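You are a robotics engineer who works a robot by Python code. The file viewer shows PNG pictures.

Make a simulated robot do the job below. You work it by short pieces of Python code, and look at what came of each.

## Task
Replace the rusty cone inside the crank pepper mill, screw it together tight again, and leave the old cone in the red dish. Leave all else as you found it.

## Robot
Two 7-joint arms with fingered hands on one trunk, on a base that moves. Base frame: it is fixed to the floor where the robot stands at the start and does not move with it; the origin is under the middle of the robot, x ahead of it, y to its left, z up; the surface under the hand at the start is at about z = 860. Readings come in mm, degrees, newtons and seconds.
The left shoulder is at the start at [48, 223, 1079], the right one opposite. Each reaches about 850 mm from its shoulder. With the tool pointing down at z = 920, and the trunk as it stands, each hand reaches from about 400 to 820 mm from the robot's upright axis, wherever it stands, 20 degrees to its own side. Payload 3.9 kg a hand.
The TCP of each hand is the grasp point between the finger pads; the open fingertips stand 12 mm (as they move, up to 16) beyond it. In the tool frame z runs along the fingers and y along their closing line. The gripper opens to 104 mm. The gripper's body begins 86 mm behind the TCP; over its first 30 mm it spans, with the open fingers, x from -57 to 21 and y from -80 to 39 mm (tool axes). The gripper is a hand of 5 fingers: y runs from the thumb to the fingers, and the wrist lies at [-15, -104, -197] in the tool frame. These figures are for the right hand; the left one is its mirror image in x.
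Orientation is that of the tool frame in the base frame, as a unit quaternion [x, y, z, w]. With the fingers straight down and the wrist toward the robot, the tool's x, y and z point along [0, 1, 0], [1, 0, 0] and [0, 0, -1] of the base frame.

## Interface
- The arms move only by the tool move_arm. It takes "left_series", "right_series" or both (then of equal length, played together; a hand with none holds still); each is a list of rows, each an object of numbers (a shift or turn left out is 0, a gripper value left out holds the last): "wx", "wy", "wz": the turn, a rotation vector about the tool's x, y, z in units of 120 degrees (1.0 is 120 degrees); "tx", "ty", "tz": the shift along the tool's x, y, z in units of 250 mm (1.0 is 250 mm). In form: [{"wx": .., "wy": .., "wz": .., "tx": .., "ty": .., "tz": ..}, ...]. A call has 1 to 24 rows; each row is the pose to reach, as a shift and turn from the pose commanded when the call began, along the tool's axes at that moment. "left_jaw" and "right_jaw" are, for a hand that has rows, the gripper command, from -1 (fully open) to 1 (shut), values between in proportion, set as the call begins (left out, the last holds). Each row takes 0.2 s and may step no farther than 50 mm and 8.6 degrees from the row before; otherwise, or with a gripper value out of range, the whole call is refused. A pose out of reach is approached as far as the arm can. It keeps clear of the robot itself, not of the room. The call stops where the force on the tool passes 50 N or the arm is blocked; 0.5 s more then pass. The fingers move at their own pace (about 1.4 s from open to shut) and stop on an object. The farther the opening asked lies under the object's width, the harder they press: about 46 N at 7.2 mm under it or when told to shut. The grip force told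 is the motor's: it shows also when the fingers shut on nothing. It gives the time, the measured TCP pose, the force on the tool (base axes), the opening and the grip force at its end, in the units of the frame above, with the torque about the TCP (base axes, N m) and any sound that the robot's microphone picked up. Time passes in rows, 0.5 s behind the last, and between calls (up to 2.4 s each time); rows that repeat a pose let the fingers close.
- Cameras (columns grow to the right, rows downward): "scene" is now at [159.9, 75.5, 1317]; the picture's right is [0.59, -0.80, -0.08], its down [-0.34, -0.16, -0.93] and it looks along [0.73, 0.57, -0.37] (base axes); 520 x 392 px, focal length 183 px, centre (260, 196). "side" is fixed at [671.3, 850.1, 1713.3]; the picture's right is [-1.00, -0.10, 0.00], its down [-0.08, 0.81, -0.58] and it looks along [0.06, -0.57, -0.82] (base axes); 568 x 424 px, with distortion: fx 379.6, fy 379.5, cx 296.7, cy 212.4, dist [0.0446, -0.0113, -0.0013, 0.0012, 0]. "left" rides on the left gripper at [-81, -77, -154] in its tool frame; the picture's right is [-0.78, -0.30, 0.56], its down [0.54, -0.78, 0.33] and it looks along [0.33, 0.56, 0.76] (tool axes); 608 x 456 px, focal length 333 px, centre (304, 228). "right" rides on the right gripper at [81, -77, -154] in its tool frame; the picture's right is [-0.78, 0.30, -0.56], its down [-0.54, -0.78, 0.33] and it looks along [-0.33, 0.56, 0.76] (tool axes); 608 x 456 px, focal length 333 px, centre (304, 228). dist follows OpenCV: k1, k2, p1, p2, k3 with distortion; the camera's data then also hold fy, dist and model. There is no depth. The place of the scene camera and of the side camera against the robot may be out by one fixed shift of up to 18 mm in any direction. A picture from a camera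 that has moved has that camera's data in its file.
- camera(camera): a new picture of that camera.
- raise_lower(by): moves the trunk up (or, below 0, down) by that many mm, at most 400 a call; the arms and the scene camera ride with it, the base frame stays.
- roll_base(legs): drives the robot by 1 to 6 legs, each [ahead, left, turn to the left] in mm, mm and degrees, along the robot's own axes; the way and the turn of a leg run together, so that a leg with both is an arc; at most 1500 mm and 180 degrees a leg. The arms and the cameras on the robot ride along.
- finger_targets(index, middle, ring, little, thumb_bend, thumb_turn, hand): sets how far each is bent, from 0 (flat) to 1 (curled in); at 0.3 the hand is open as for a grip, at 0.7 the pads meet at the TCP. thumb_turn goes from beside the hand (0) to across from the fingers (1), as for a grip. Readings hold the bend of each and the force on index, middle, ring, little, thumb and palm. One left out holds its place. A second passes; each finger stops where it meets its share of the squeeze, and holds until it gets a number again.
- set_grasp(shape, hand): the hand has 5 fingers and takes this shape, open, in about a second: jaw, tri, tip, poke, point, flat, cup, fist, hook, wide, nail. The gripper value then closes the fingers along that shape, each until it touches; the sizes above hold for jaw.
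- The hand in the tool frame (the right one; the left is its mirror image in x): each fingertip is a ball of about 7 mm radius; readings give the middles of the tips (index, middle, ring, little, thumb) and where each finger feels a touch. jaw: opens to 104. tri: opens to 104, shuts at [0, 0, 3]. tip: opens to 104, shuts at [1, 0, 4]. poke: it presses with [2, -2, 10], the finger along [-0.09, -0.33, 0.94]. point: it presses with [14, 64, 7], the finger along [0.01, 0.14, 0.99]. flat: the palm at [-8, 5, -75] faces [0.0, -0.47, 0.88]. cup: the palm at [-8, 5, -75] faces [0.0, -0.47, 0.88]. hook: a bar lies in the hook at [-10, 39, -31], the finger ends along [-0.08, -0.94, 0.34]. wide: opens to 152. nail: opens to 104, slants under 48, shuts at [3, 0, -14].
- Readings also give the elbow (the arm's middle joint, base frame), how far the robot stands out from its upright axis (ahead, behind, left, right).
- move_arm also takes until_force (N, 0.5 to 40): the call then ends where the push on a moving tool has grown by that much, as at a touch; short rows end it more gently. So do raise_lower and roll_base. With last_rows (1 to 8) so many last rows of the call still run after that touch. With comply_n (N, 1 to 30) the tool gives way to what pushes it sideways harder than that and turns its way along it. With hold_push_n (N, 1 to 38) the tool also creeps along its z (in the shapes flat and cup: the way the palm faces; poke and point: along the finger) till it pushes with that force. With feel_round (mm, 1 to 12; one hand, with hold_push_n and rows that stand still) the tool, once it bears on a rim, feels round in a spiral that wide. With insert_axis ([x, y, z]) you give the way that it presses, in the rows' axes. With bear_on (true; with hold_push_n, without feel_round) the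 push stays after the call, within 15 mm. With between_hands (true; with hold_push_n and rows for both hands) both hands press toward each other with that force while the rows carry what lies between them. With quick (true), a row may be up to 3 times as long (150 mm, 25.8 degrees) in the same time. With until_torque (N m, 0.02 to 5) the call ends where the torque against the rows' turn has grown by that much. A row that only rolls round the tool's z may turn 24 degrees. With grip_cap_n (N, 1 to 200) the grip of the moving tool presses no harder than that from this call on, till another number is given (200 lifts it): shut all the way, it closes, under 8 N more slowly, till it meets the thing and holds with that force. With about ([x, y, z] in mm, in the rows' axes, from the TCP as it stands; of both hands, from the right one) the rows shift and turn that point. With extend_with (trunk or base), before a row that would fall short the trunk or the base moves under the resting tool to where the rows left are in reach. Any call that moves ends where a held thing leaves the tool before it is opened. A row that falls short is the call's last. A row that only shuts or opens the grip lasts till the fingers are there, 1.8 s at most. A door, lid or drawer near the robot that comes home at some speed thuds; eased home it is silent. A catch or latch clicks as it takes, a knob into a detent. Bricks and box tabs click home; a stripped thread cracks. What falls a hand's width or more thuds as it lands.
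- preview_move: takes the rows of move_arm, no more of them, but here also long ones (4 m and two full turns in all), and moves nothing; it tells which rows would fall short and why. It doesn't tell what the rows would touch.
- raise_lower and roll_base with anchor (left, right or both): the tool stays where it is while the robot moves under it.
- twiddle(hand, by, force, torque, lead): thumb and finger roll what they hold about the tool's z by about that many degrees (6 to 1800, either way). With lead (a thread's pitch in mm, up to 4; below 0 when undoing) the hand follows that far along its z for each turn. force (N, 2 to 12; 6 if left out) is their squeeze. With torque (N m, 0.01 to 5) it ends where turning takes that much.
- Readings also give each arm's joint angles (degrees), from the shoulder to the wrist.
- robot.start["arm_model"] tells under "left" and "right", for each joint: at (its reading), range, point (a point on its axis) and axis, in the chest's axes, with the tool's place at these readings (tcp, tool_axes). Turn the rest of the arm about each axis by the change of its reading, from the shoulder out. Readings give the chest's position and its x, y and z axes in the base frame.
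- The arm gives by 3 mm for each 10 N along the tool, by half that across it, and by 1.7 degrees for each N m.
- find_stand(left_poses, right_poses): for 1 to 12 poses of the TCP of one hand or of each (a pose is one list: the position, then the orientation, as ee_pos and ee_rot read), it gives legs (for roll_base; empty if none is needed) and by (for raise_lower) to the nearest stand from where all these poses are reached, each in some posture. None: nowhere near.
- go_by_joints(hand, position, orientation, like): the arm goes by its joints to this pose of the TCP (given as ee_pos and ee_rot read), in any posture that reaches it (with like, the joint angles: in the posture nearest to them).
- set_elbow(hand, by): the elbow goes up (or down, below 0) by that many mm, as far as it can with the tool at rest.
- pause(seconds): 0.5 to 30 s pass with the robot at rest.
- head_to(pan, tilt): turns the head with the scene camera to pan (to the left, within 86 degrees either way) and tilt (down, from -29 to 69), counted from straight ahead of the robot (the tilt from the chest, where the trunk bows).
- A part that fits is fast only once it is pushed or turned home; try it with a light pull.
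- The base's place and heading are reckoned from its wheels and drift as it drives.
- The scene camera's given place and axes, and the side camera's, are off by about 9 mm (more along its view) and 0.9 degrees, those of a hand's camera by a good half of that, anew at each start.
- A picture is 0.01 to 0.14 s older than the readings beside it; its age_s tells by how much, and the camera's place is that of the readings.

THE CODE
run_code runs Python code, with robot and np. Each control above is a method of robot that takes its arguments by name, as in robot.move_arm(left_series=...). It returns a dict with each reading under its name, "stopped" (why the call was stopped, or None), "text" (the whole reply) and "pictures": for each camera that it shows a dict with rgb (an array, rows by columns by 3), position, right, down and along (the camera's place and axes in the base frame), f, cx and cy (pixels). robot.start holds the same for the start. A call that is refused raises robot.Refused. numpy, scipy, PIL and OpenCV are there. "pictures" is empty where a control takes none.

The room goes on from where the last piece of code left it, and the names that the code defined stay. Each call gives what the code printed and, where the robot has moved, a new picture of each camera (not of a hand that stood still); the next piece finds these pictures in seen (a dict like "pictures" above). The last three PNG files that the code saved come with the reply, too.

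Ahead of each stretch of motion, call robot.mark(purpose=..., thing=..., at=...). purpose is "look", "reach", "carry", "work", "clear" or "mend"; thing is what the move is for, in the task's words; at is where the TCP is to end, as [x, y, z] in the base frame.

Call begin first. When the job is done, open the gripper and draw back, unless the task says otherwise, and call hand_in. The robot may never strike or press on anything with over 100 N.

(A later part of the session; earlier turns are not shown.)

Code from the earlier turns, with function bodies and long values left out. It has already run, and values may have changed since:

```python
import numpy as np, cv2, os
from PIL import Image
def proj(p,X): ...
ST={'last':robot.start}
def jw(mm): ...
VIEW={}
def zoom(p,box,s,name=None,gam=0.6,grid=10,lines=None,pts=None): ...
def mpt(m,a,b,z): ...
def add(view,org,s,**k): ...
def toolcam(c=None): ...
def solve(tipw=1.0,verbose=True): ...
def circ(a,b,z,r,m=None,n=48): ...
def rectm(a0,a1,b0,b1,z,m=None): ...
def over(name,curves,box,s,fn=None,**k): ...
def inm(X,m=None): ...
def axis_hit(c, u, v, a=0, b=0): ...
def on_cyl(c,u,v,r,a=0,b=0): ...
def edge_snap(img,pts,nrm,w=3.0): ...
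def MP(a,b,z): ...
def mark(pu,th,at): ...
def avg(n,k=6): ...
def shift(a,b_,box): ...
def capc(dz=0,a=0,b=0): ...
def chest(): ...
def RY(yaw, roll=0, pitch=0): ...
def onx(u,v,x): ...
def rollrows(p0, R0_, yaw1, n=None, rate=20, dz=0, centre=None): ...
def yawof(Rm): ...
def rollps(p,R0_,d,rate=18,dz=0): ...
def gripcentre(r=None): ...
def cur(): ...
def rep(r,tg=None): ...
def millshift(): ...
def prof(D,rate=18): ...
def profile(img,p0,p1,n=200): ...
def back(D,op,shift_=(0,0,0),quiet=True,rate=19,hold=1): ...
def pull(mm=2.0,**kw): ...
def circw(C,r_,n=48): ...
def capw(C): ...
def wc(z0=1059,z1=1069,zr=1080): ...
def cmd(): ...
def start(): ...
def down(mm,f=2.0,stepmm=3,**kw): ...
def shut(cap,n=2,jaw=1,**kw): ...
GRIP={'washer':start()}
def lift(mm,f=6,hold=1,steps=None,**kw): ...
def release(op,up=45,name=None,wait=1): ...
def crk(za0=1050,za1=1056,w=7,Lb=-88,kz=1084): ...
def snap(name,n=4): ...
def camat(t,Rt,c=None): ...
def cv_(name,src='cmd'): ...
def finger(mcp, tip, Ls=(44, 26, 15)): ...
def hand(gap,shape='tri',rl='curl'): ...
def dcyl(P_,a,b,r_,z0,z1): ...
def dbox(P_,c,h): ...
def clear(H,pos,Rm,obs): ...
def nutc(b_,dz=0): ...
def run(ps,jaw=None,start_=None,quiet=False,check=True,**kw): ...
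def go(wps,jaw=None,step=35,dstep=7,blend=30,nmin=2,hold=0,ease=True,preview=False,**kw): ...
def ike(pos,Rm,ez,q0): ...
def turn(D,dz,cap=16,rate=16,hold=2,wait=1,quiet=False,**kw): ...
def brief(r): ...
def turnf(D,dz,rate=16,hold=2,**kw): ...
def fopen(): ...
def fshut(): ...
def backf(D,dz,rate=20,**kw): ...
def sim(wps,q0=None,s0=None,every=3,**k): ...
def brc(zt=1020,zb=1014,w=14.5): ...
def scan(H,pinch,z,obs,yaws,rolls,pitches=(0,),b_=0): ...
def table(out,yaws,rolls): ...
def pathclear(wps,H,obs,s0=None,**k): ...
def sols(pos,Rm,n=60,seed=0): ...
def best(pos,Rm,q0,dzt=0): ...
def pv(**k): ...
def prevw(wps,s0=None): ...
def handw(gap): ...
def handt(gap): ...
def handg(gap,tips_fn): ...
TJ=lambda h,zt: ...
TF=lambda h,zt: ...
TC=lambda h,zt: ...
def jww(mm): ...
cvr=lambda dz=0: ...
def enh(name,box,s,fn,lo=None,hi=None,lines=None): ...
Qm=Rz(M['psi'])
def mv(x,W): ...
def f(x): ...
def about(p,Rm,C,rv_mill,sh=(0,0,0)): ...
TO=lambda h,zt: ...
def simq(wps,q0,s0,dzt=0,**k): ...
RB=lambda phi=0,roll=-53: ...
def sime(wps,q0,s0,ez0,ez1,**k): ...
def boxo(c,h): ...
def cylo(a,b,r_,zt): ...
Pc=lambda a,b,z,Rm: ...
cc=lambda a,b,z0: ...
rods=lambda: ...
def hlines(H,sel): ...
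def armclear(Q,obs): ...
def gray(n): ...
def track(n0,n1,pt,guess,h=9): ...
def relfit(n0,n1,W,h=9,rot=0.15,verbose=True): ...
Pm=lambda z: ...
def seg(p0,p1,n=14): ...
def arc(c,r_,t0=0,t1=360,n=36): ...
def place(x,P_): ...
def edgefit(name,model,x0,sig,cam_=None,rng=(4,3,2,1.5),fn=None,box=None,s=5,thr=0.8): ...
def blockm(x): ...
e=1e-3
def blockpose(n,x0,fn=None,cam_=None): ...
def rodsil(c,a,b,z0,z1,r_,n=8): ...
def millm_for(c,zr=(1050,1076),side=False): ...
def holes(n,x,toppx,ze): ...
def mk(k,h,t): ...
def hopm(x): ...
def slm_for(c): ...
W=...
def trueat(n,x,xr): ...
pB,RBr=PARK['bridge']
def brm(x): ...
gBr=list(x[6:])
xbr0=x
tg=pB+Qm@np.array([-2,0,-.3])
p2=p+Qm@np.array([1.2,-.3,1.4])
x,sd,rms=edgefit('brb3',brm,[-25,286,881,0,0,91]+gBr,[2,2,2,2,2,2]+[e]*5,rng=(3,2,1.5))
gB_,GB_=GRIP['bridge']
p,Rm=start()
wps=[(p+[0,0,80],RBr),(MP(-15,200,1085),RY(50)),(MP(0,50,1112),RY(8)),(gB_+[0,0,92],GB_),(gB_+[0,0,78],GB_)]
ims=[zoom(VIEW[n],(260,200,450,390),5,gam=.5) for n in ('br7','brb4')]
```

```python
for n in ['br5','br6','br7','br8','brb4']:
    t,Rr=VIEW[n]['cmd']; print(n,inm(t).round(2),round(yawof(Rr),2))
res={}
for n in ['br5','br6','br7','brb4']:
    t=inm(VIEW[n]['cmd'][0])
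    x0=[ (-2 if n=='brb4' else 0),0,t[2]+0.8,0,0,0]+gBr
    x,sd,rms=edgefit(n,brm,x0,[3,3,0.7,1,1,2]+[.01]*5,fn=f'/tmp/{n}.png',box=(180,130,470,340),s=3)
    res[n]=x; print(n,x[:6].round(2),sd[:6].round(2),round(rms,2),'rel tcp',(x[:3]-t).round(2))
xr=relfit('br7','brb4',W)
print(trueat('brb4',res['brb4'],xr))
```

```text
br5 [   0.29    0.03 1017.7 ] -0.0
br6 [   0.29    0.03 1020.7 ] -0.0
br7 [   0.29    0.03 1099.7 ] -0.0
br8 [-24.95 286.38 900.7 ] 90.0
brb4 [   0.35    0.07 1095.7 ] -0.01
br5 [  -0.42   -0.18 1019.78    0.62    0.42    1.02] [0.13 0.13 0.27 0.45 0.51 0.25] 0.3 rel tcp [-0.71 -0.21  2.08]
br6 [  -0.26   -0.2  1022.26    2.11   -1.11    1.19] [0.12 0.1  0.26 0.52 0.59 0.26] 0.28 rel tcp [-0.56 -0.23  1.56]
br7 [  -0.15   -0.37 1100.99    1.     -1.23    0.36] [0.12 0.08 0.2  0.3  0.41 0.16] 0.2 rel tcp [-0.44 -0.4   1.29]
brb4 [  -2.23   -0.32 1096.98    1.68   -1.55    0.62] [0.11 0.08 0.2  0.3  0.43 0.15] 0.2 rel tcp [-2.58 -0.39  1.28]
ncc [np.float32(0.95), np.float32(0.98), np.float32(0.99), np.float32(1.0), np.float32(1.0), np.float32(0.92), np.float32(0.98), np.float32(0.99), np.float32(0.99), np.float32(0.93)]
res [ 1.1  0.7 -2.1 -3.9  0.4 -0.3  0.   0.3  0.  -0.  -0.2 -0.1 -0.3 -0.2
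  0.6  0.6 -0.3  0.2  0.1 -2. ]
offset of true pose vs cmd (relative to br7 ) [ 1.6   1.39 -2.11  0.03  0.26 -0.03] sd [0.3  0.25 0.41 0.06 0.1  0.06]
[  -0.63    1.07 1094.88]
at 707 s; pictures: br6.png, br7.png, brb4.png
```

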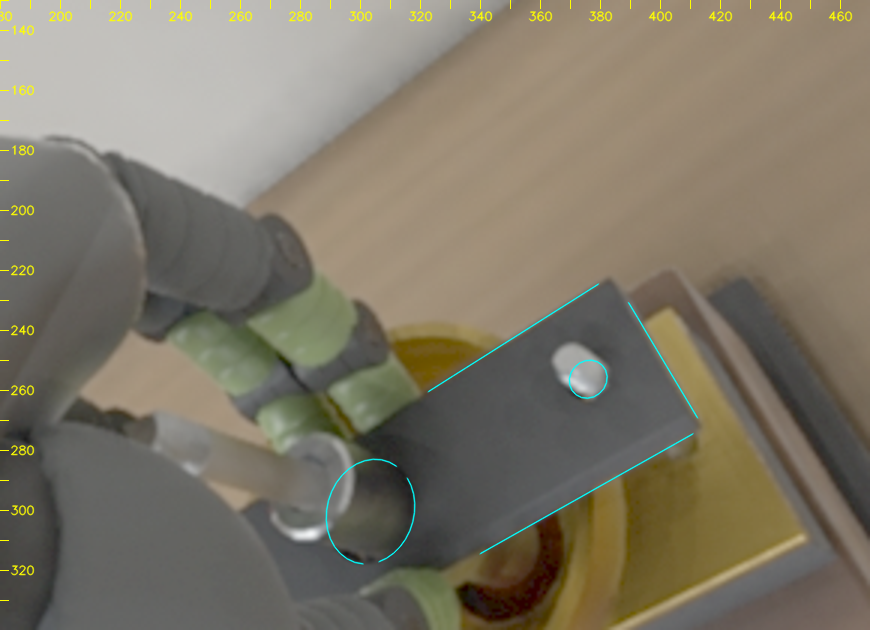

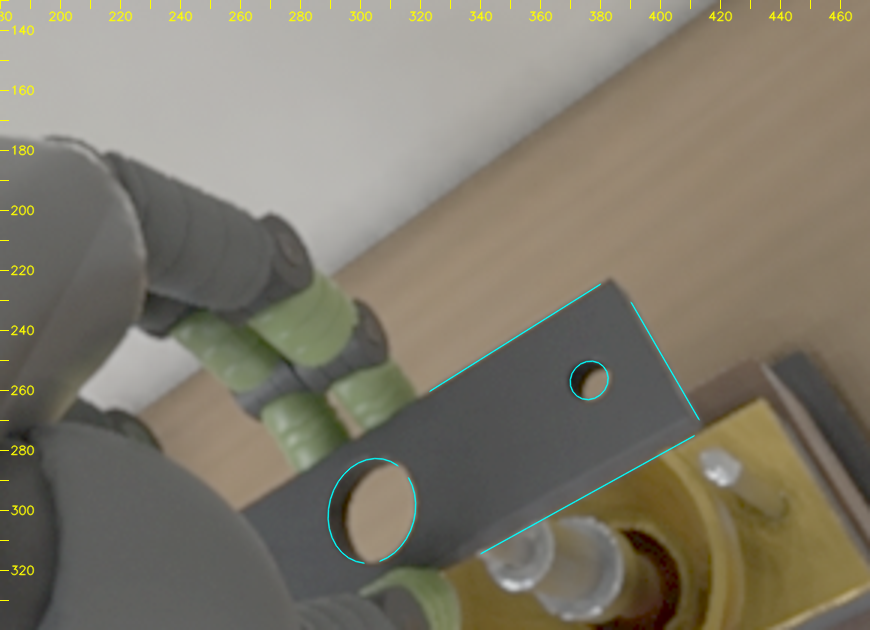

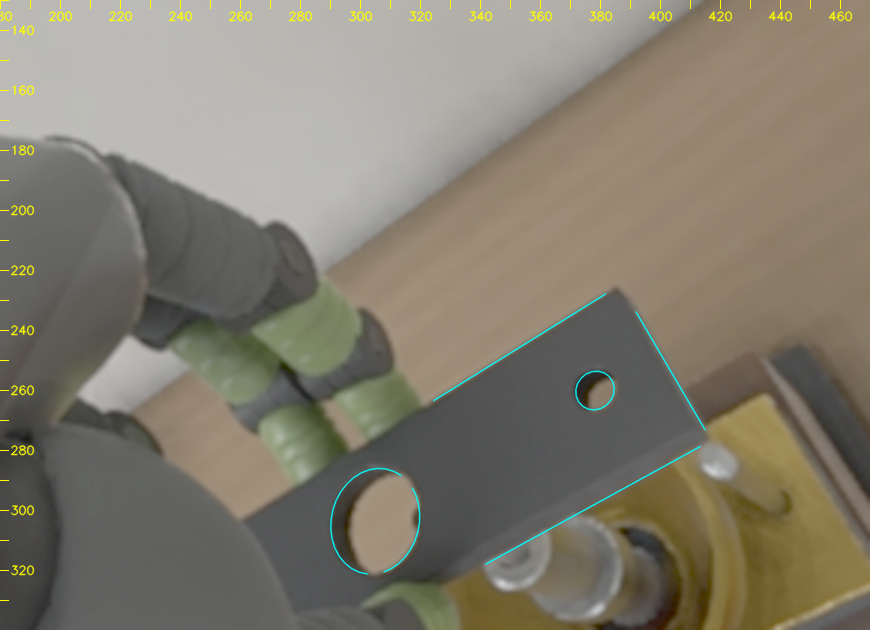

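```python
tg=MP(2.3,0.0,1054)
mark('carry','bridge',MP(2.3,0,1017.7))
r=go([(MP(2.3,0.0,1080),RY(0)),(tg,RY(0))],step=10,hold=1,until_force=4)
snap('brb5')
t=inm(VIEW['brb5']['cmd'][0])
x,sd,rms=edgefit('brb5',brm,[t[0]-2.5,t[1]-.4,t[2]+1.3,1.5,-1.5,.6]+gBr,[3,3,0.7,1,1,2]+[.01]*5,fn='/tmp/a.png',box=(220,190,480,380),s=4); res['brb5']=x
print(x[:6].round(2),'rel',(x[:3]-t).round(2))
xr=relfit('br6','brb5',W); xr=relfit('br7','brb5',W)
```

```text
t 708.9 stop None | mill [   2.53   -0.05 1053.8 ] yaw -0.2 err [ 0.23 -0.05 -0.2 ] rot [ 0.02  0.11 -0.16] F [ 0.34  0.64 -0.7 ]  Tq [-0.03  0.01  0.01] gap 22.5 gf 20.6 ff [10.3, 9.3, 0.1, 0.0, 19.5, 0.0] tips [[-7.7, 16.3, 3.4], [9.1, 17.3, 3.5], [1.2, -22.4, 3.6]] [[-7.6, 13.3, 4.4], [8.7, 12.8, 4.2], None, None, [-0.4, -16.9, 3.1]]
   joints [56.6, 90.3, -54.9, 102.8, 56.2, -76.8, 69.6] elbow [ 540.  420. 1245.]
[   0.13    0.02 1054.83    1.38   -0.17    2.27] rel [-2.07 -0.06  1.13]
ncc [np.float32(0.28), np.float32(0.3), np.float32(1.0), np.float32(1.0), np.float32(0.99), np.float32(0.88), np.float32(0.92), np.float32(0.94), np.float32(0.99), np.float32(0.98)]
res [-7.1 -3.8  3.8  9.  -0.6  0.1 -0.8 -0.1 -0.3 -0.3  0.3 -0.5 -0.2 -0.1
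  1.9  1.5  0.2  0.2  0.4  0.2]
offset of true pose vs cmd (relative to br6 ) [ 1.11 -0.62  2.21  0.04  0.24  0.09] sd [0.36 0.27 0.42 0.09 0.12 0.05]
ncc [np.float32(0.47), np.float32(0.71), np.float32(1.0), np.float32(1.0), np.float32(0.99), np.float32(0.93), np.float32(0.98), np.float32(0.98), np.float32(0.98), np.float32(0.95)]
res [-3.4 -2.3 -0.4 -0.1  0.2 -1.4  2.  -1.5  0.8 -0.1  0.1  1.5  0.3  1.5
  0.   0.7 -0.5  0.6 -0.3 -0. ]
offset of true pose vs cmd (relative to br7 ) [ 3.37 -0.07  1.23  0.08  0.75 -0.06] sd [0.19 0.18 0.49 0.08 0.09 0.06]
at 709 s; pictures: scene, left, side, a.png
```

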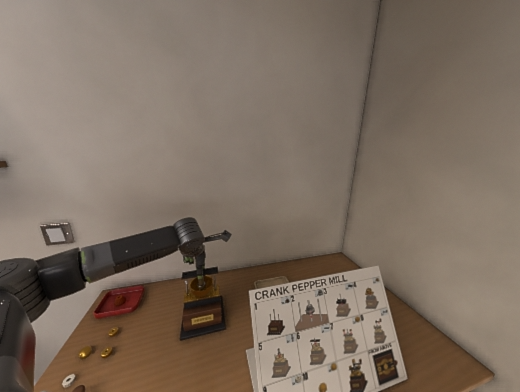

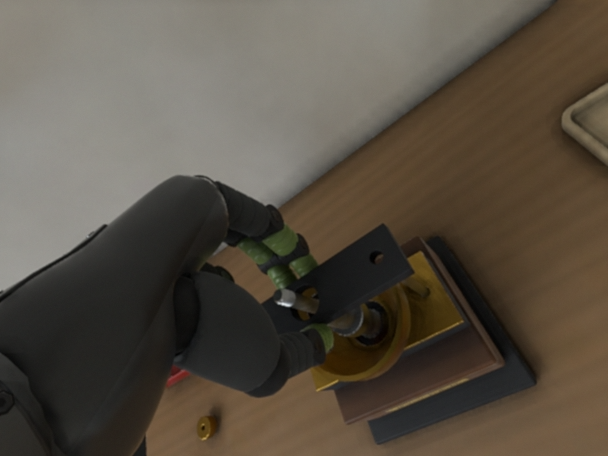

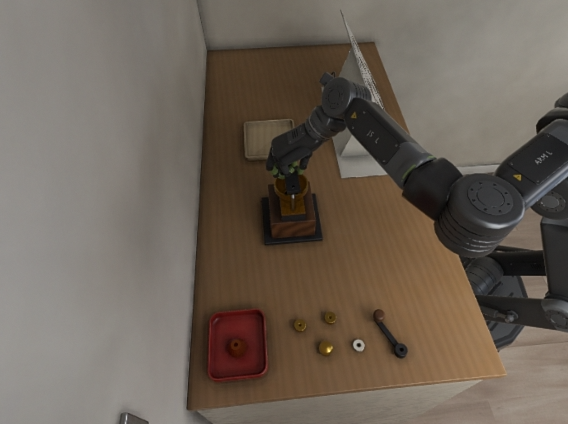

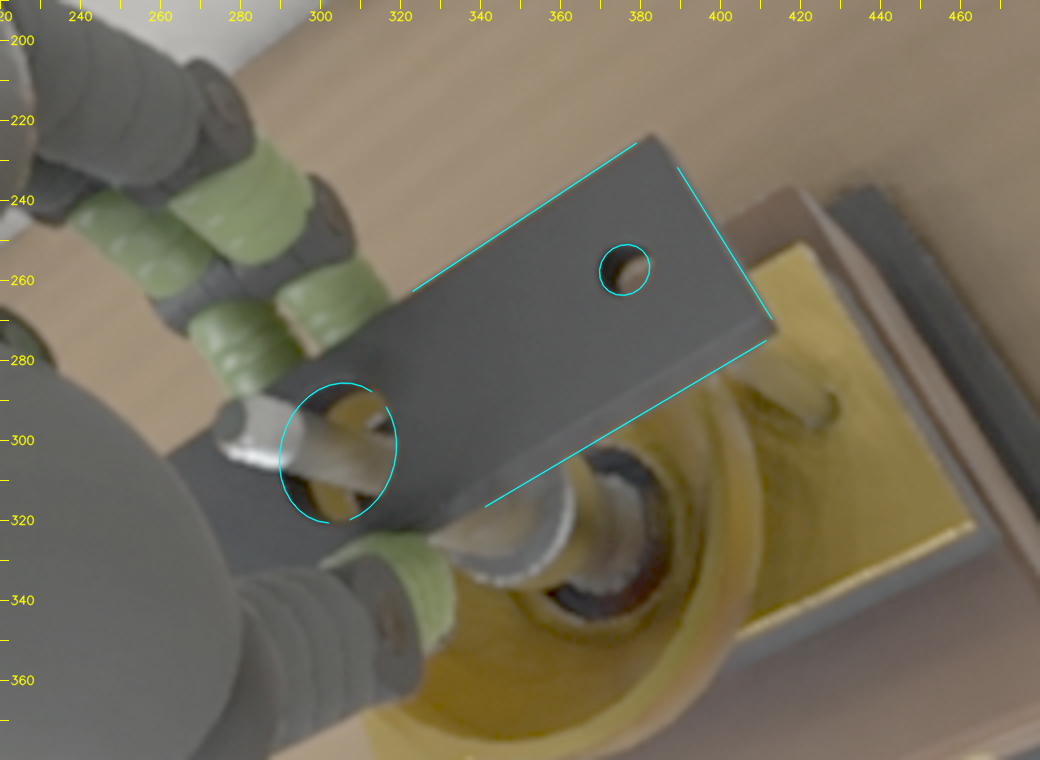

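```python
print(np.array([inm(w) for w in W]).round(1))
xr6=relfit('br6','brb5',W[2:],rot=0.1); xr5=relfit('br5','brb5',W[2:],rot=0.1)
print(trueat('brb5',res['brb5'],xr6),res['br6'][:6]); print(trueat('brb5',res['brb5'],xr5),res['br5'][:6])
for n in ['br5','br6','brb5']:
    c=cv_(n)
    L=[proj(c,circ(0,0,1079,3.9)),proj(c,circ(0,0,1069.5,3.9)),proj(c,circ(0,0,1041.5,8.8)),proj(c,circ(0,0,1011,12.5)),proj(c,circ(0,-47.9,1029,3)),proj(c,circ(0,-47.9,969,3)),proj(c,circ(0,0,1009,40))]
    zoom(VIEW[n],(210,210,450,380),4.5,f'/tmp/{n}.png',lines=L,gam=.5)
```

```text
[[   0.   -47.9 1026. ]
 [   0.    47.9 1026. ]
 [ -74.   -74.   861. ]
 [ -74.    74.   861. ]
 [  74.   -74.   866. ]
 [ -28.   -60.   969. ]
 [  28.   -60.   969. ]
 [ -55.   -62.   940. ]
 [ 112.  -225.   877. ]
 [  35.   272.   881. ]]
ncc [np.float32(1.0), np.float32(1.0), np.float32(0.99), np.float32(0.88), np.float32(0.92), np.float32(0.94), np.float32(0.99), np.float32(0.98)]
res [-0.3  0.  -0.3 -0.1 -0.1 -0.2  0.1 -0.8 -0.4 -0.2  1.8  1.2  0.1  0.3
  1.2  0.4]
offset of true pose vs cmd (relative to br6 ) [ 0.65 -0.86  2.69  0.16  0.08  0.04] sd [0.32 0.28 0.42 0.1  0.09 0.04]
ncc [np.float32(0.99), np.float32(0.99), np.float32(1.0), np.float32(0.88), np.float32(0.91), np.float32(0.92), np.float32(0.99), np.float32(0.99)]
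res [-0.3 -0.1 -0.4  0.1 -0.1  0.   0.1 -0.5 -0.5 -0.3  1.8  1.6  0.1  0.2
  1.8  0.1]
offset of true pose vs cmd (relative to br5 ) [ 0.57 -0.82  2.41  0.2   0.23  0.03] sd [0.4  0.33 0.44 0.11 0.12 0.04]
[   0.78   -0.85 1057.52] [  -0.26   -0.2  1022.26    2.11   -1.11    1.19]
[   0.7    -0.81 1057.24] [  -0.42   -0.18 1019.78    0.62    0.42    1.02]
at 709 s; pictures: br5.png, br6.png, brb5.png
```

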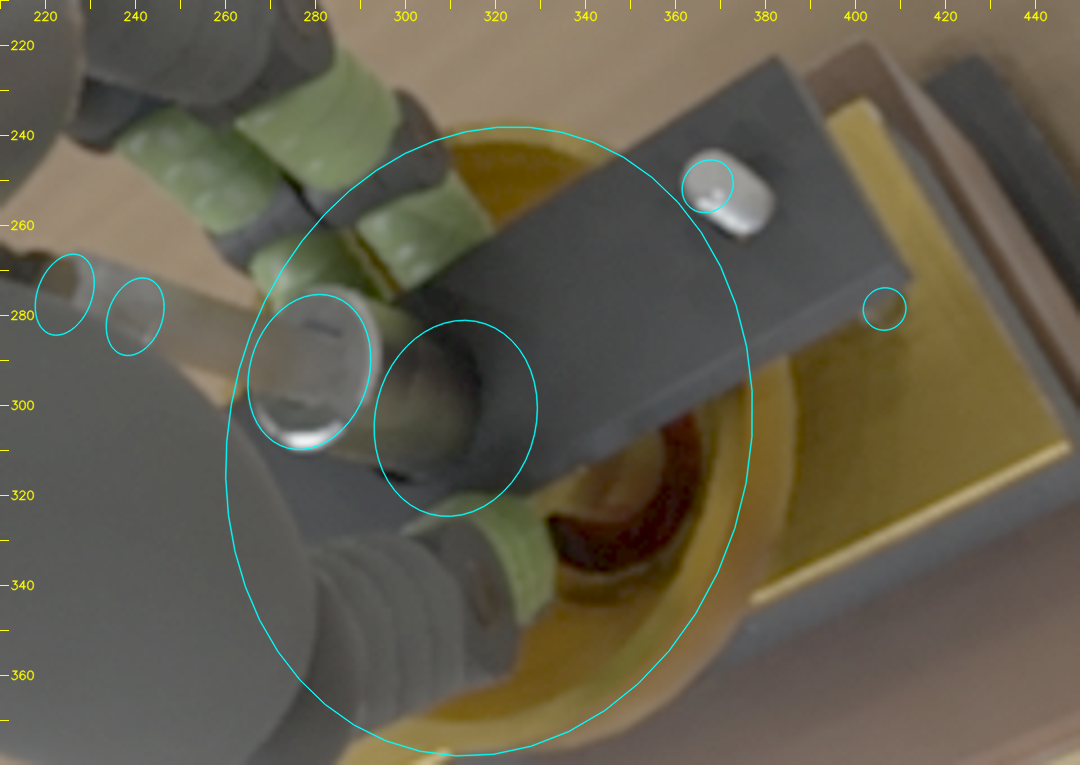

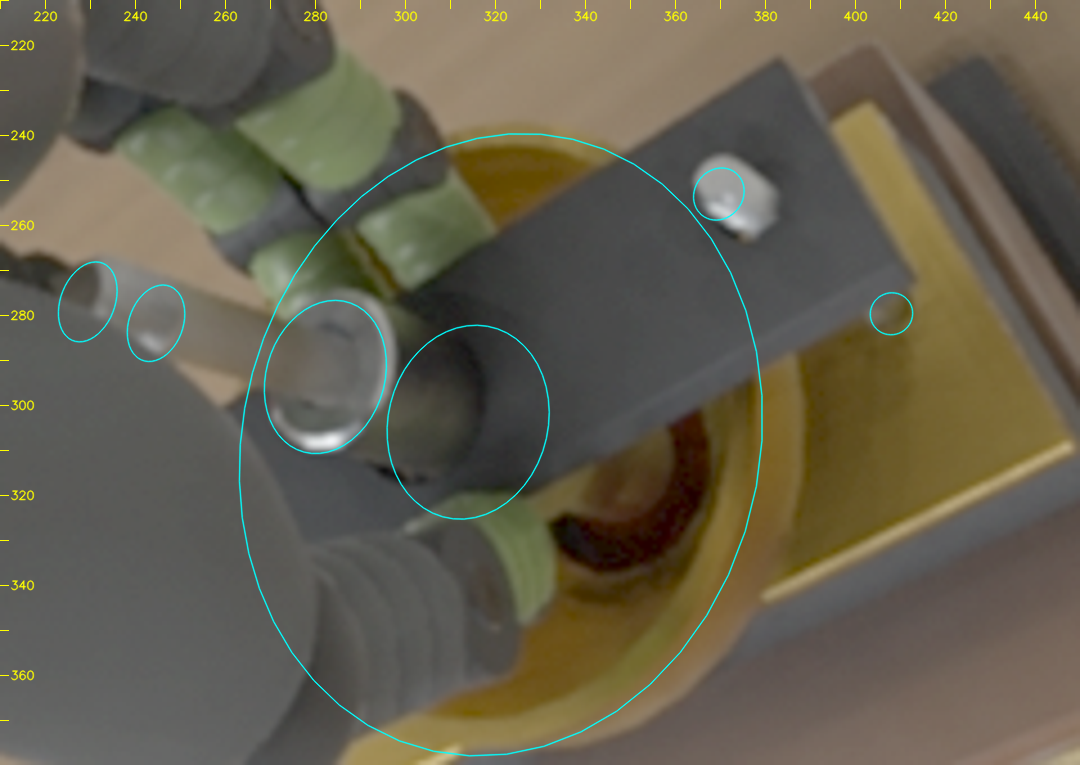

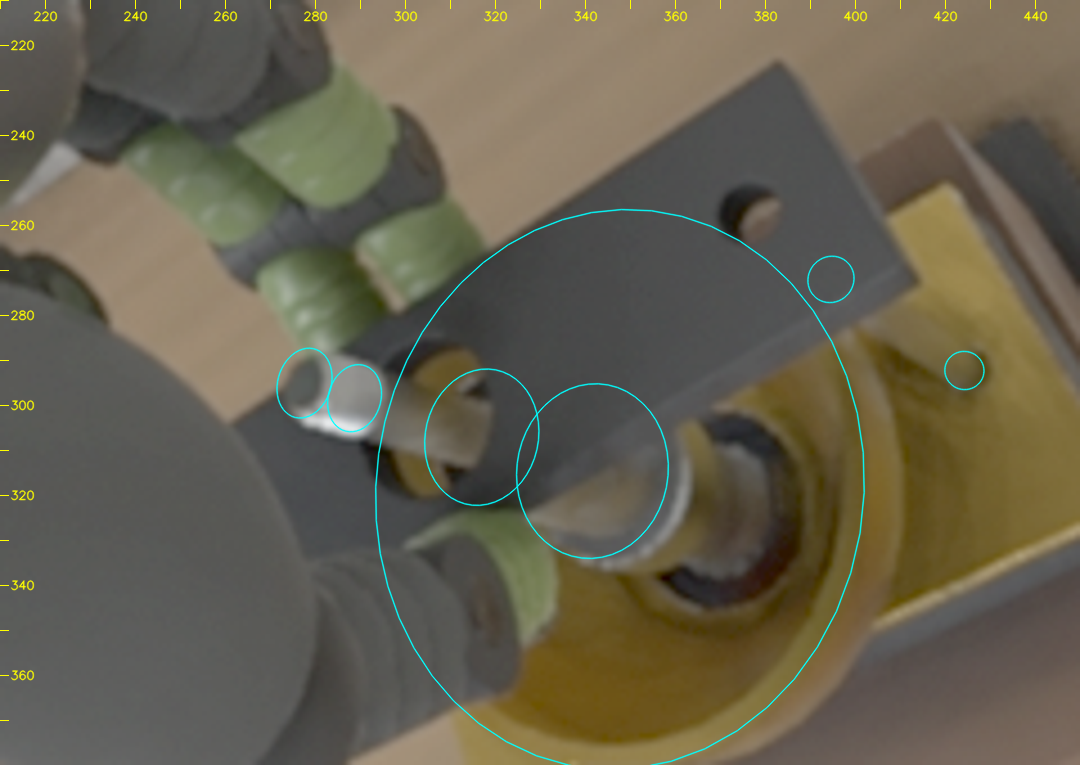

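```python
ps=[(MP(1.8,0.3,1052.5),RY(-0.6)),(MP(1.5,0.4,1050.5),RY(-1.1))]+[(MP(1.5,0.4,z),RY(-1.1)) for z in (1048,1045.5,1043,1040.5,1039)]
r=run(ps,until_force=3)
snap('brb6')
t=inm(VIEW['brb6']['cmd'][0])
x,sd,rms=edgefit('brb6',brm,[t[0]-2.1,t[1]-.1,t[2]+1.3,1.5,-1,1.2]+gBr,[3,3,0.7,1,1,2]+[.01]*5,fn='/tmp/a.png',box=(220,190,480,380),s=4); res['brb6']=x
print(x[:6].round(2),'rel',(x[:3]-t).round(2))
xr=relfit('br5','brb6',W[2:],rot=0.1); print(trueat('brb6',x,xr))
```

```text
t 710.8 stop None | mill [   1.41   -0.51 1039.1 ] yaw -0.9 err [-0.09 -0.91  0.1 ] rot [-0.1   0.2   0.16] F [-0.47  0.2  -1.4 ]  Tq [ 0.02 -0.04  0.01] gap 20.8 gf 20.2 ff [8.0, 11.0, 0.0, 0.0, 18.4, 0.0] tips [[-7.7, 16.3, 3.4], [7.0, 16.6, 3.5], [1.7, -22.2, 2.9]] [[-8.9, 11.1, 3.7], [7.8, 13.7, 3.9], None, None, [1.7, -18.5, 3.8]]
   joints [55.0, 90.6, -56.2, 103.1, 55.6, -74.1, 70.6] elbow [ 535.  422. 1244.]
[  -0.18    0.07 1039.19   -1.75   -0.32   -3.17] rel [-1.62 -0.28  0.49]
ncc [np.float32(1.0), np.float32(0.99), np.float32(1.0), np.float32(0.89), np.float32(0.92), np.float32(0.96), np.float32(0.98), np.float32(0.98)]
res [ 0.1  0.  -0.3  0.2 -0.2 -0.1  0.1 -0.3 -0.4 -0.2  1.3  0.9 -0.2  0.2
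  0.7 -0.3]
offset of true pose vs cmd (relative to br5 ) [ 0.27 -1.    1.43  0.09  0.45  0.37] sd [0.28 0.22 0.38 0.08 0.09 0.05]
[   0.09   -0.95 1040.63]
at 711 s; pictures: scene, left, side, a.png
```

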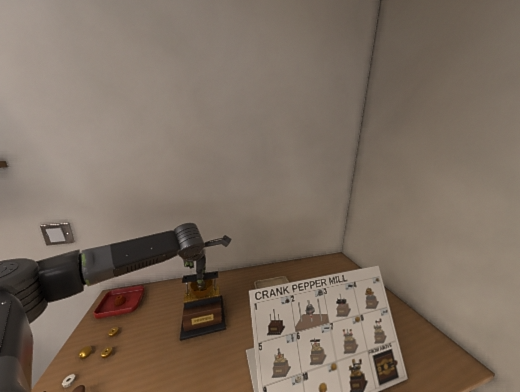

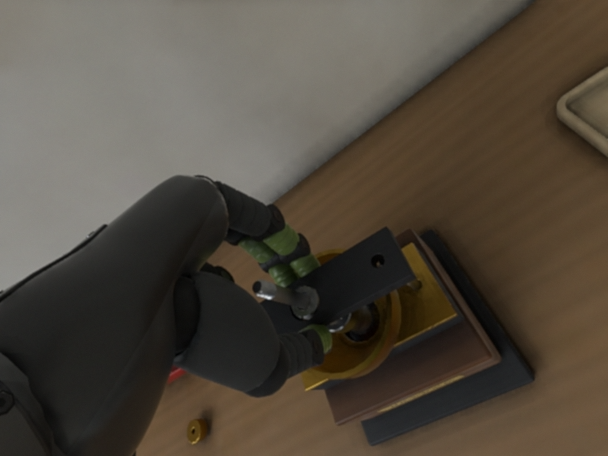

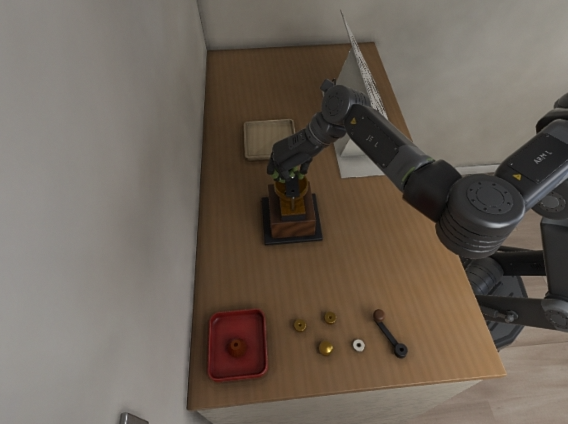

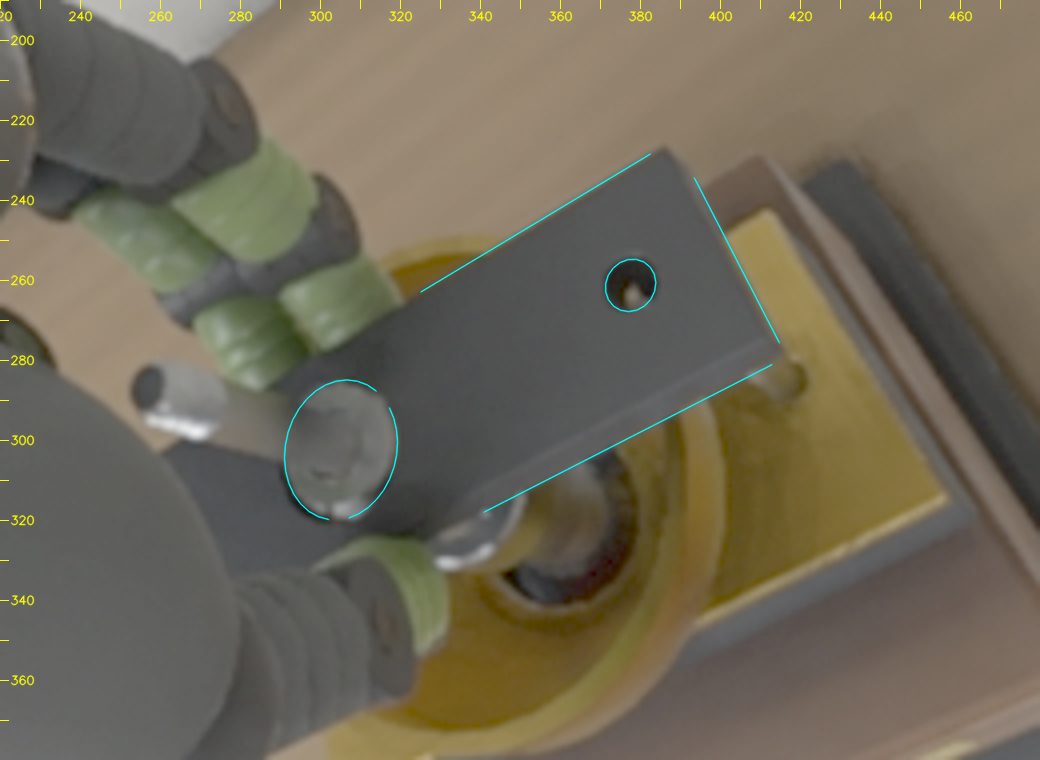

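```python
def hole(n,x,xr=None):
    P_=inm(place(x,np.array([[0,-47.9,0],[0,0,0.],[0,47.9,0]]))[0]),inm(place(x,np.array([[0,0,0.]]))[0]),inm(place(x,np.array([[0,47.9,0.]]))[0])
    if xr is not None: P_=[trueat(n,p_,xr) for p_ in P_]
    return np.array(P_).round(2)
for n in ['br5','br6']:
    t=inm(VIEW[n]['cmd'][0])
    x,sd,rms=edgefit(n,brm,[0,0,1019.5+(n=='br6'),0,0,0]+gBr,[3,3,0.3,.3,.3,4]+[.01]*5); print(n,x[:6].round(2),hole(n,x).tolist())
t=inm(VIEW['brb6']['cmd'][0])
for z0 in (1038.5,1039.5):
    x,sd,rms=edgefit('brb6',brm,[0,0,z0,0,0,-2]+gBr,[3,3,0.3,.5,.5,4]+[.01]*5,fn='/tmp/a.png',box=(270,210,440,340),s=6); print(x[:6].round(2),hole('brb6',x,xr).tolist())
x,sd,rms=edgefit('brb6',brm,[0,0,1039,0,0,-2]+gBr,[3,3,2,3,3,4]+[.01]*5); print(x[:6].round(2),sd[:6].round(2),hole('brb6',x,xr).tolist())
```

```text
br5 [  -0.33   -0.15 1019.58    0.13    0.19    0.77] [[0.31, -48.05, 1019.47], [-0.33, -0.15, 1019.58], [-0.97, 47.75, 1019.69]]
br6 [  -0.1    -0.3  1022.04    0.41   -0.33    0.36] [[0.2, -48.2, 1021.7], [-0.1, -0.3, 1022.04], [-0.4, 47.6, 1022.38]]
[  -0.1     0.14 1038.96   -1.72   -0.28   -3.12] [[-2.12, -48.7, 1041.78], [0.18, -0.88, 1040.4], [2.47, 46.95, 1039.03]]
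[  -0.29    0.07 1039.42   -1.51    0.02   -3.05] [[-2.24, -48.78, 1042.07], [-0.01, -0.95, 1040.86], [2.22, 46.88, 1039.65]]
[  -0.09    0.05 1039.06   -1.98   -0.16   -3.31] [0.14 0.1  0.28 0.33 0.57 0.19] [[-2.27, -48.78, 1042.1], [0.19, -0.97, 1040.5], [2.64, 46.84, 1038.9]]
at 711 s; pictures: a.png
```

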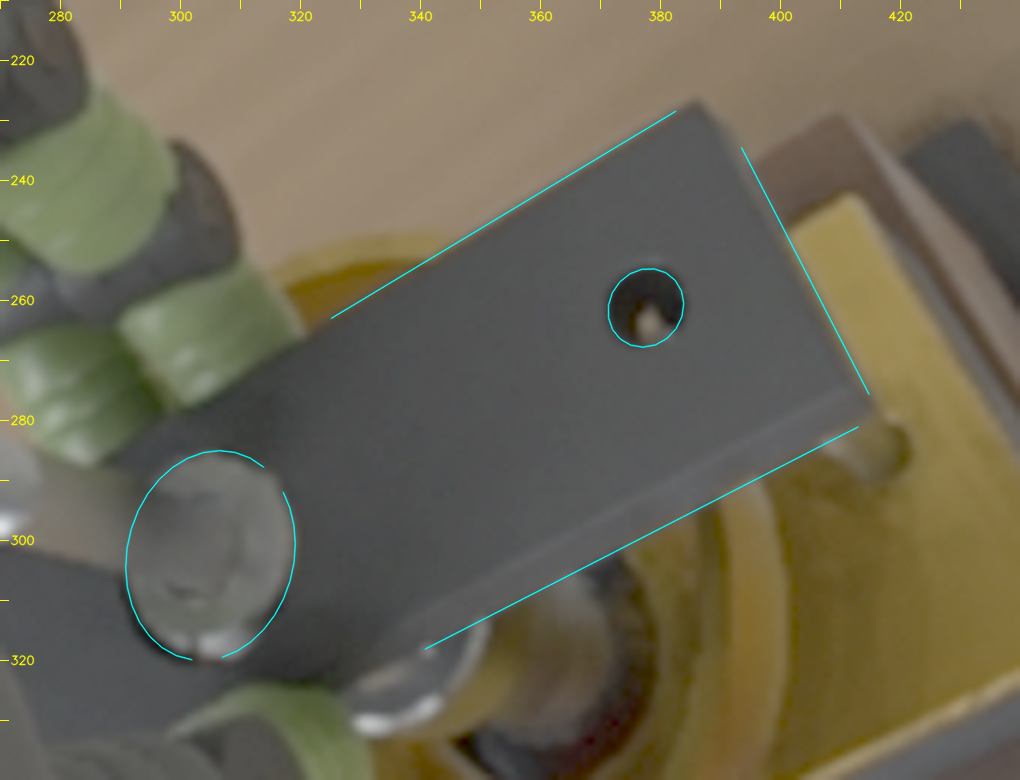

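```python
ps=[(MP(1.4,0.7,1039),RY(0.6)),(MP(1.3,0.9,1038.8),RY(2.1)),(MP(1.3,0.9,1038.3),RY(2.1))]+[(MP(1.3,0.9,z),RY(2.1)) for z in (1037,1035.5,1034,1032,1030,1028,1026)]
r=run(ps,until_force=3)
snap('brb7')
t=inm(VIEW['brb7']['cmd'][0])
x,sd,rms=edgefit('brb7',brm,[0,0,t[2]+.5,0,0,0]+gBr,[3,3,1,1,1,3]+[.01]*5,fn='/tmp/a.png',box=(220,190,480,380),s=4); res['brb7']=x
print(x[:6].round(2),'rel',(x[:3]-t).round(2))
xr=relfit('br5','brb7',W[2:],rot=0.1); print(hole('brb7',x,xr))
```

```text
t 713.3 stop stopped in row 10 (left hand): the force on the tool changed by as much as was asked; the commanded pose now lies on the row's line, as far along as the tool got | mill [   1.32    0.53 1031.7 ] yaw 2.0 err [ 0.02 -0.37  5.7 ] rot [-0.14 -0.12 -0.05] F [-0.45 -1.13 -1.  ]  Tq [0.05 0.03 0.02] gap 20.8 gf 20.3 ff [7.8, 10.9, 0.0, 0.1, 18.5, 0.0] tips [[-7.7, 16.3, 3.4], [7.0, 16.6, 3.5], [0.4, -23.1, 3.4]] [[-8.0, 11.5, 4.2], [8.3, 12.2, 4.3], None, None, [-0.6, -17.2, 3.1]]
   > stopped in row 10 (left hand): the force on the tool changed by as much as was asked; the commanded pose now lies on the row's line, as far along as the tool got
   joints [54.1, 90.1, -56.6, 103.3, 53.8, -75.0, 74.4] elbow [ 537.  419. 1246.]
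[  -1.22   -0.72 1031.98    6.27   -0.15    2.1 ] rel [-2.53 -1.65  1.28]
ncc [np.float32(0.99), np.float32(0.99), np.float32(1.0), np.float32(0.94), np.float32(0.96), np.float32(0.95), np.float32(0.99), np.float32(0.97)]
res [ 0.1  0.1 -0.2 -0.  -0.1  0.1 -0.  -0.1 -0.  -0.3  1.4  1.5 -0.6 -0.1
  1.5 -0.3]
offset of true pose vs cmd (relative to br5 ) [ 0.19  0.21  1.64 -0.1   0.07  0.02] sd [0.17 0.16 0.31 0.06 0.06 0.05]
[[   0.75  -48.1  1028.49]
 [  -1.02   -0.5  1033.63]
 [  -2.79   47.09 1038.77]]
at 713 s; pictures: scene, left, side, a.png
```

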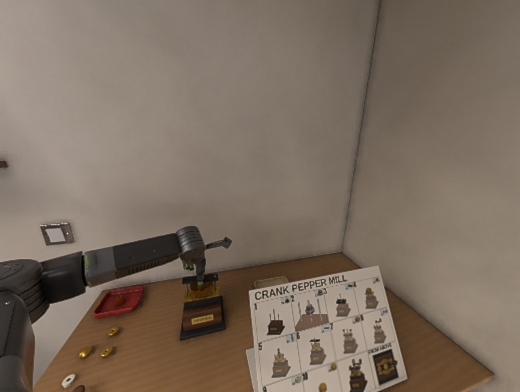

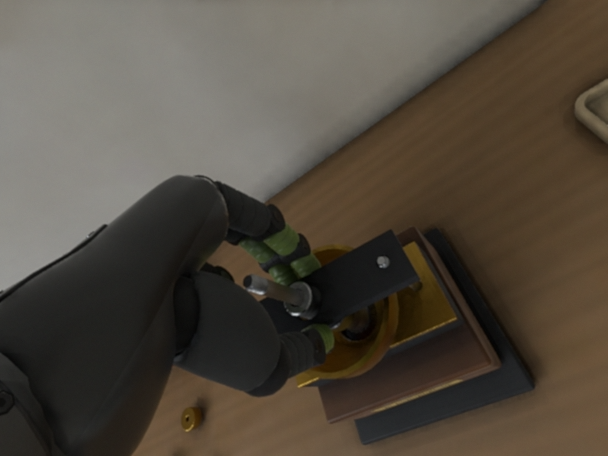

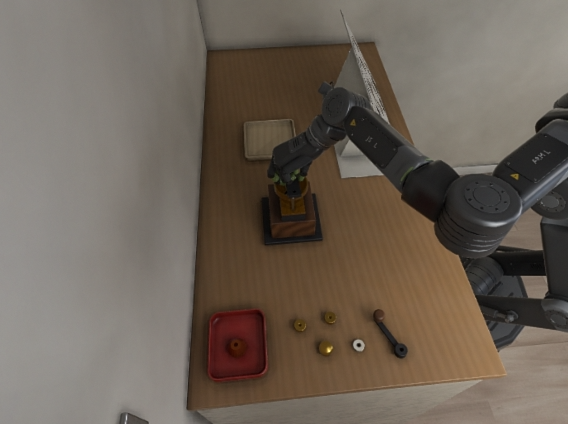

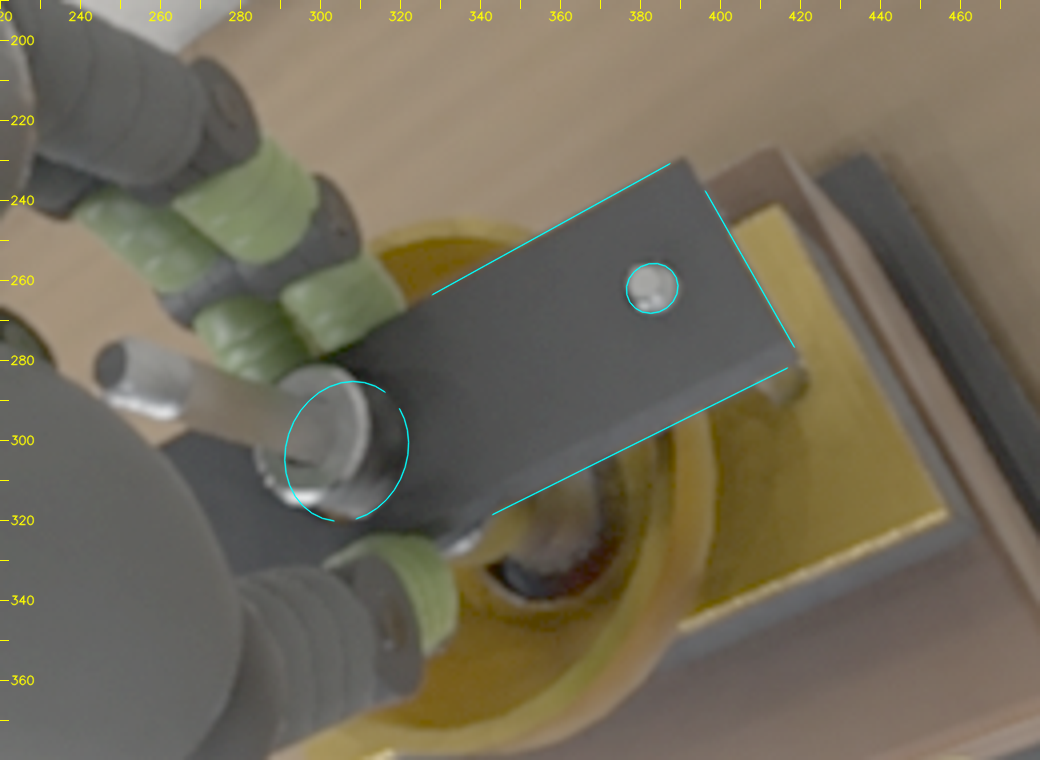

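```python
p,Rm=start(); C=place(res['brb7'],np.zeros((1,3)))[0]
p1,R1=about(p,Rm,C,(-4,0,-1.35),(1.0,0.4,3.4))
print(inm(p1),ST['last']['left_fingertips'])
```

```text
[   2.34    1.18 1033.99] [[-7.7, 16.3, 3.4], [7.0, 16.6, 3.5], [24.8, -4.2, -64.8], [36.6, -6.2, -70.9], [0.4, -23.1, 3.4]]
at 713 s; pictures: scene, side
```

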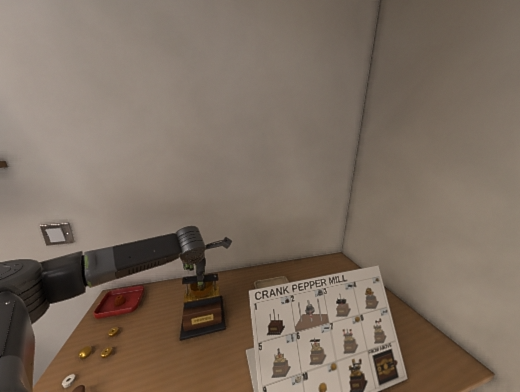

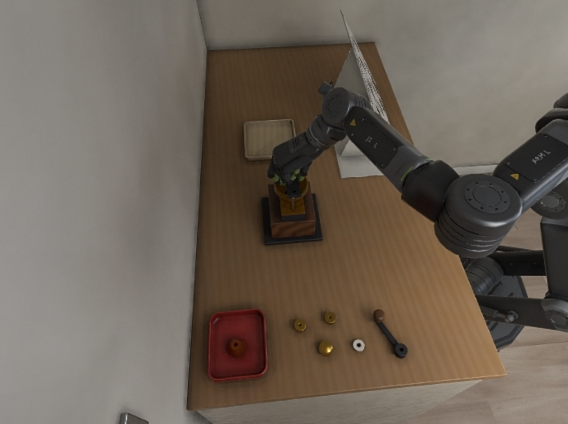

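```python
ph,Rh=about(p,Rm,C,(-2,0,-0.7),(0.5,0.2,2.0))
ps=[(ph,Rh),(p1,R1),(p1,R1)]+[(p1-[0,0,h],R1) for h in (1,2.5,4,6,8,10)]
r=run(ps,until_force=3)
snap('brb8')
t=inm(VIEW['brb8']['cmd'][0])
x,sd,rms=edgefit('brb8',brm,[0,0,t[2]+1,2,0,1]+gBr,[3,3,1,3,1,3]+[.01]*5,fn='/tmp/a.png',box=(220,190,480,380),s=4); res['brb8']=x
print(x[:6].round(2),'rel',(x[:3]-t).round(2))
xr=relfit('br5','brb8',W[2:],rot=0.1); print(hole('brb8',x,xr))
```

```text
t 715.5 stop None | mill [   2.85   -0.13 1025.18] yaw 0.6 err [ 0.5  -1.31  1.19] rot [-0.21 -0.   -0.18] F [-0.9   0.09 -1.7 ]  Tq [ 0.04 -0.02 -0.06] gap 20.7 gf 20.8 ff [8.2, 9.9, 0.0, 0.1, 18.9, 0.0] tips [[-7.7, 16.3, 3.4], [7.0, 16.6, 3.5], [0.4, -23.1, 3.4]] [[-7.7, 11.2, 3.6], [8.5, 11.3, 4.5], None, None, [-0.6, -17.6, 3.4]]
   joints [52.7, 92.6, -57.9, 103.2, 56.0, -67.5, 75.2] elbow [ 529.  428. 1252.]
[  -0.92   -0.06 1027.16    1.75   -2.13    2.03] rel [-3.2  -1.25  2.86]
ncc [np.float32(0.99), np.float32(0.96), np.float32(0.99), np.float32(0.83), np.float32(0.56), np.float32(0.86), np.float32(0.99), np.float32(0.91)]
res [-0.3  0.  -0.1  0.   0.1  0.7  1.4 -1.6 -1.   0.1  2.4  0.2 -0.2 -0.2
  0.  -0.8]
offset of true pose vs cmd (relative to br5 ) [ 0.28 -1.2   3.09  0.1  -0.08 -0.03] sd [0.24 0.25 0.24 0.06 0.08 0.04]
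[[   1.06  -49.11 1028.72]
 [  -0.64   -1.27 1030.24]
 [  -2.35   46.58 1031.75]]
at 716 s; pictures: scene, left, side, a.png
```

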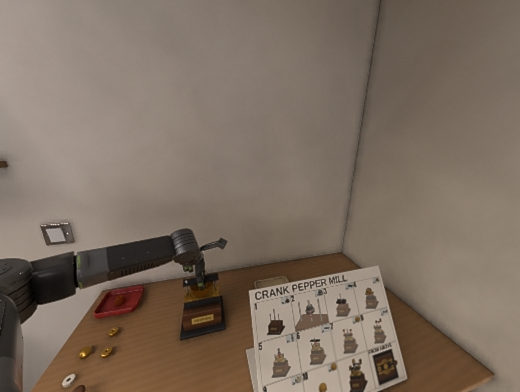

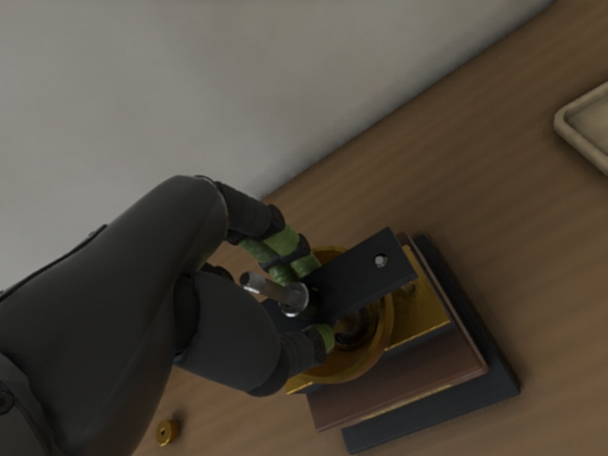

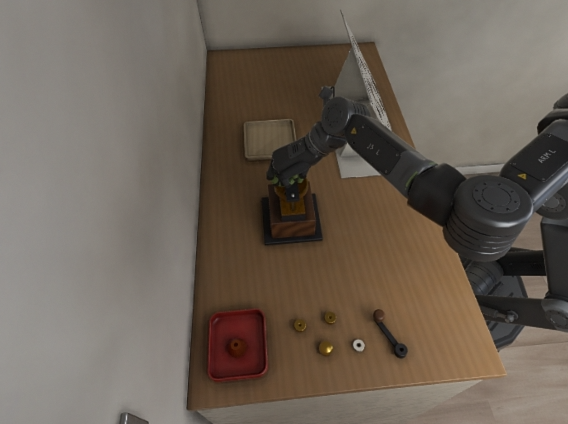

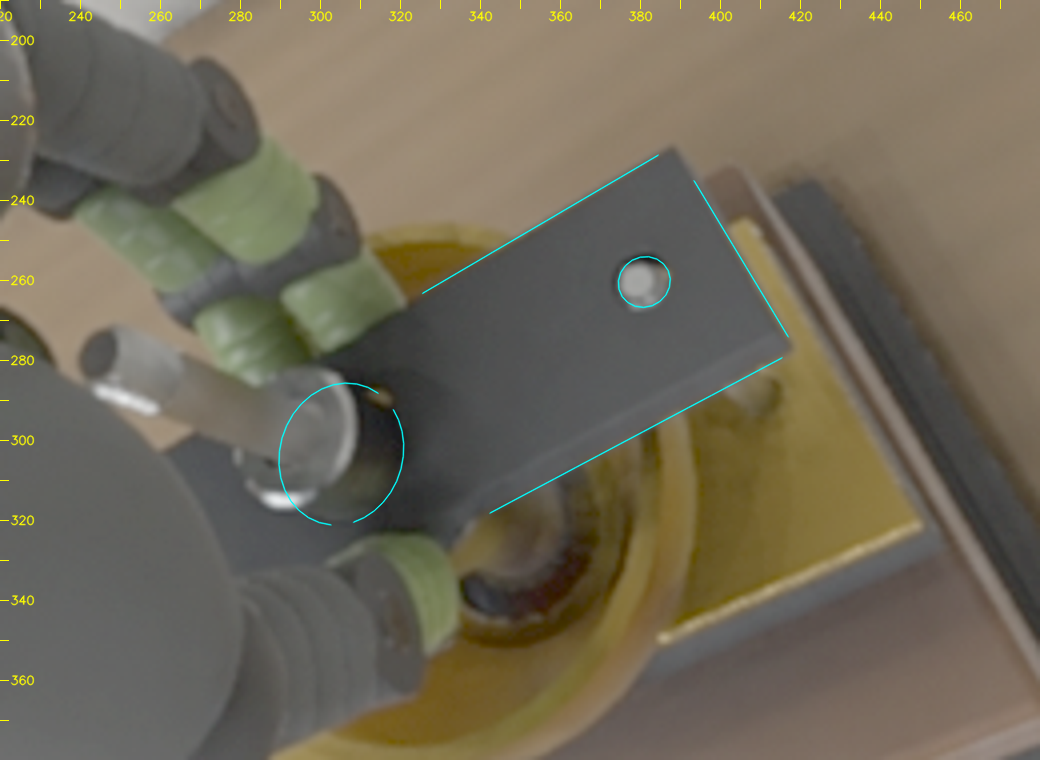

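```python
p,Rm=start()
ps=[about(p,Rm,p,(0,0,-0.3*min(1,h/4)),(0,0.5*min(1,h/4),-h)) for h in (2,4,6,8,9.5,11,12,13,14)]
r=run(ps,until_force=4.5)
snap('brb9')
t=inm(VIEW['brb9']['cmd'][0])
x,sd,rms=edgefit('brb9',brm,[0,0,t[2]+3,1,0,1]+gBr,[3,3,2,3,1,3]+[.01]*5,fn='/tmp/a.png',box=(220,190,480,380),s=4); res['brb9']=x
print(x[:6].round(2),'rel',(x[:3]-t).round(2))
xr=relfit('br5','brb9',W[2:],rot=0.1); print(hole('brb9',x,xr))
```

```text
t 717.5 stop stopped in row 8 (left hand): the force on the tool changed by as much as was asked; the commanded pose now lies on the row's line, as far along as the tool got | mill [   3.46    0.54 1016.1 ] yaw 0.5 err [ 1.18 -1.15  5.8 ] rot [-0.27 -0.02  0.05] F [-2.34 -0.41  1.1 ]  Tq [ 0.03 -0.01 -0.06] gap 21.3 gf 19.9 ff [8.2, 10.9, 0.0, 0.0, 21.1, 0.1] tips [[-8.6, 16.5, 3.9], [8.8, 16.0, 3.2], [0.4, -23.1, 3.4]] [[-9.2, 12.1, 4.2], [9.5, 10.7, 3.7], None, None, [0.1, -17.8, 3.0]]
   > stopped in row 8 (left hand): the force on the tool changed by as much as was asked; the commanded pose now lies on the row's line, as far along as the tool got
   joints [51.9, 92.4, -58.5, 102.9, 55.4, -66.1, 75.8] elbow [ 531.  425. 1251.]
[  -0.26    0.6  1016.49   -1.41   -1.85   -0.62] rel [-2.56 -0.88  0.84]
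ncc [np.float32(0.99), np.float32(0.75), np.float32(0.99), np.float32(0.85), np.float32(0.44), np.float32(0.87), np.float32(0.99), np.float32(0.81)]
res [-0.4 -0.  -0.1  4.8 -0.1  0.4  1.  -1.3 -1.2  0.   2.7  0.2 -0.1 -0.2
  0.4 -9.9]
offset of true pose vs cmd (relative to br5 ) [ 0.95 -1.35  2.76 -0.05 -0.02  0.21] sd [0.24 0.28 0.34 0.08 0.08 0.06]
[[   0.33  -48.64 1020.46]
 [   0.69   -0.75 1019.25]
 [   1.06   47.13 1018.05]]
at 718 s; pictures: scene, left, side, a.png
```

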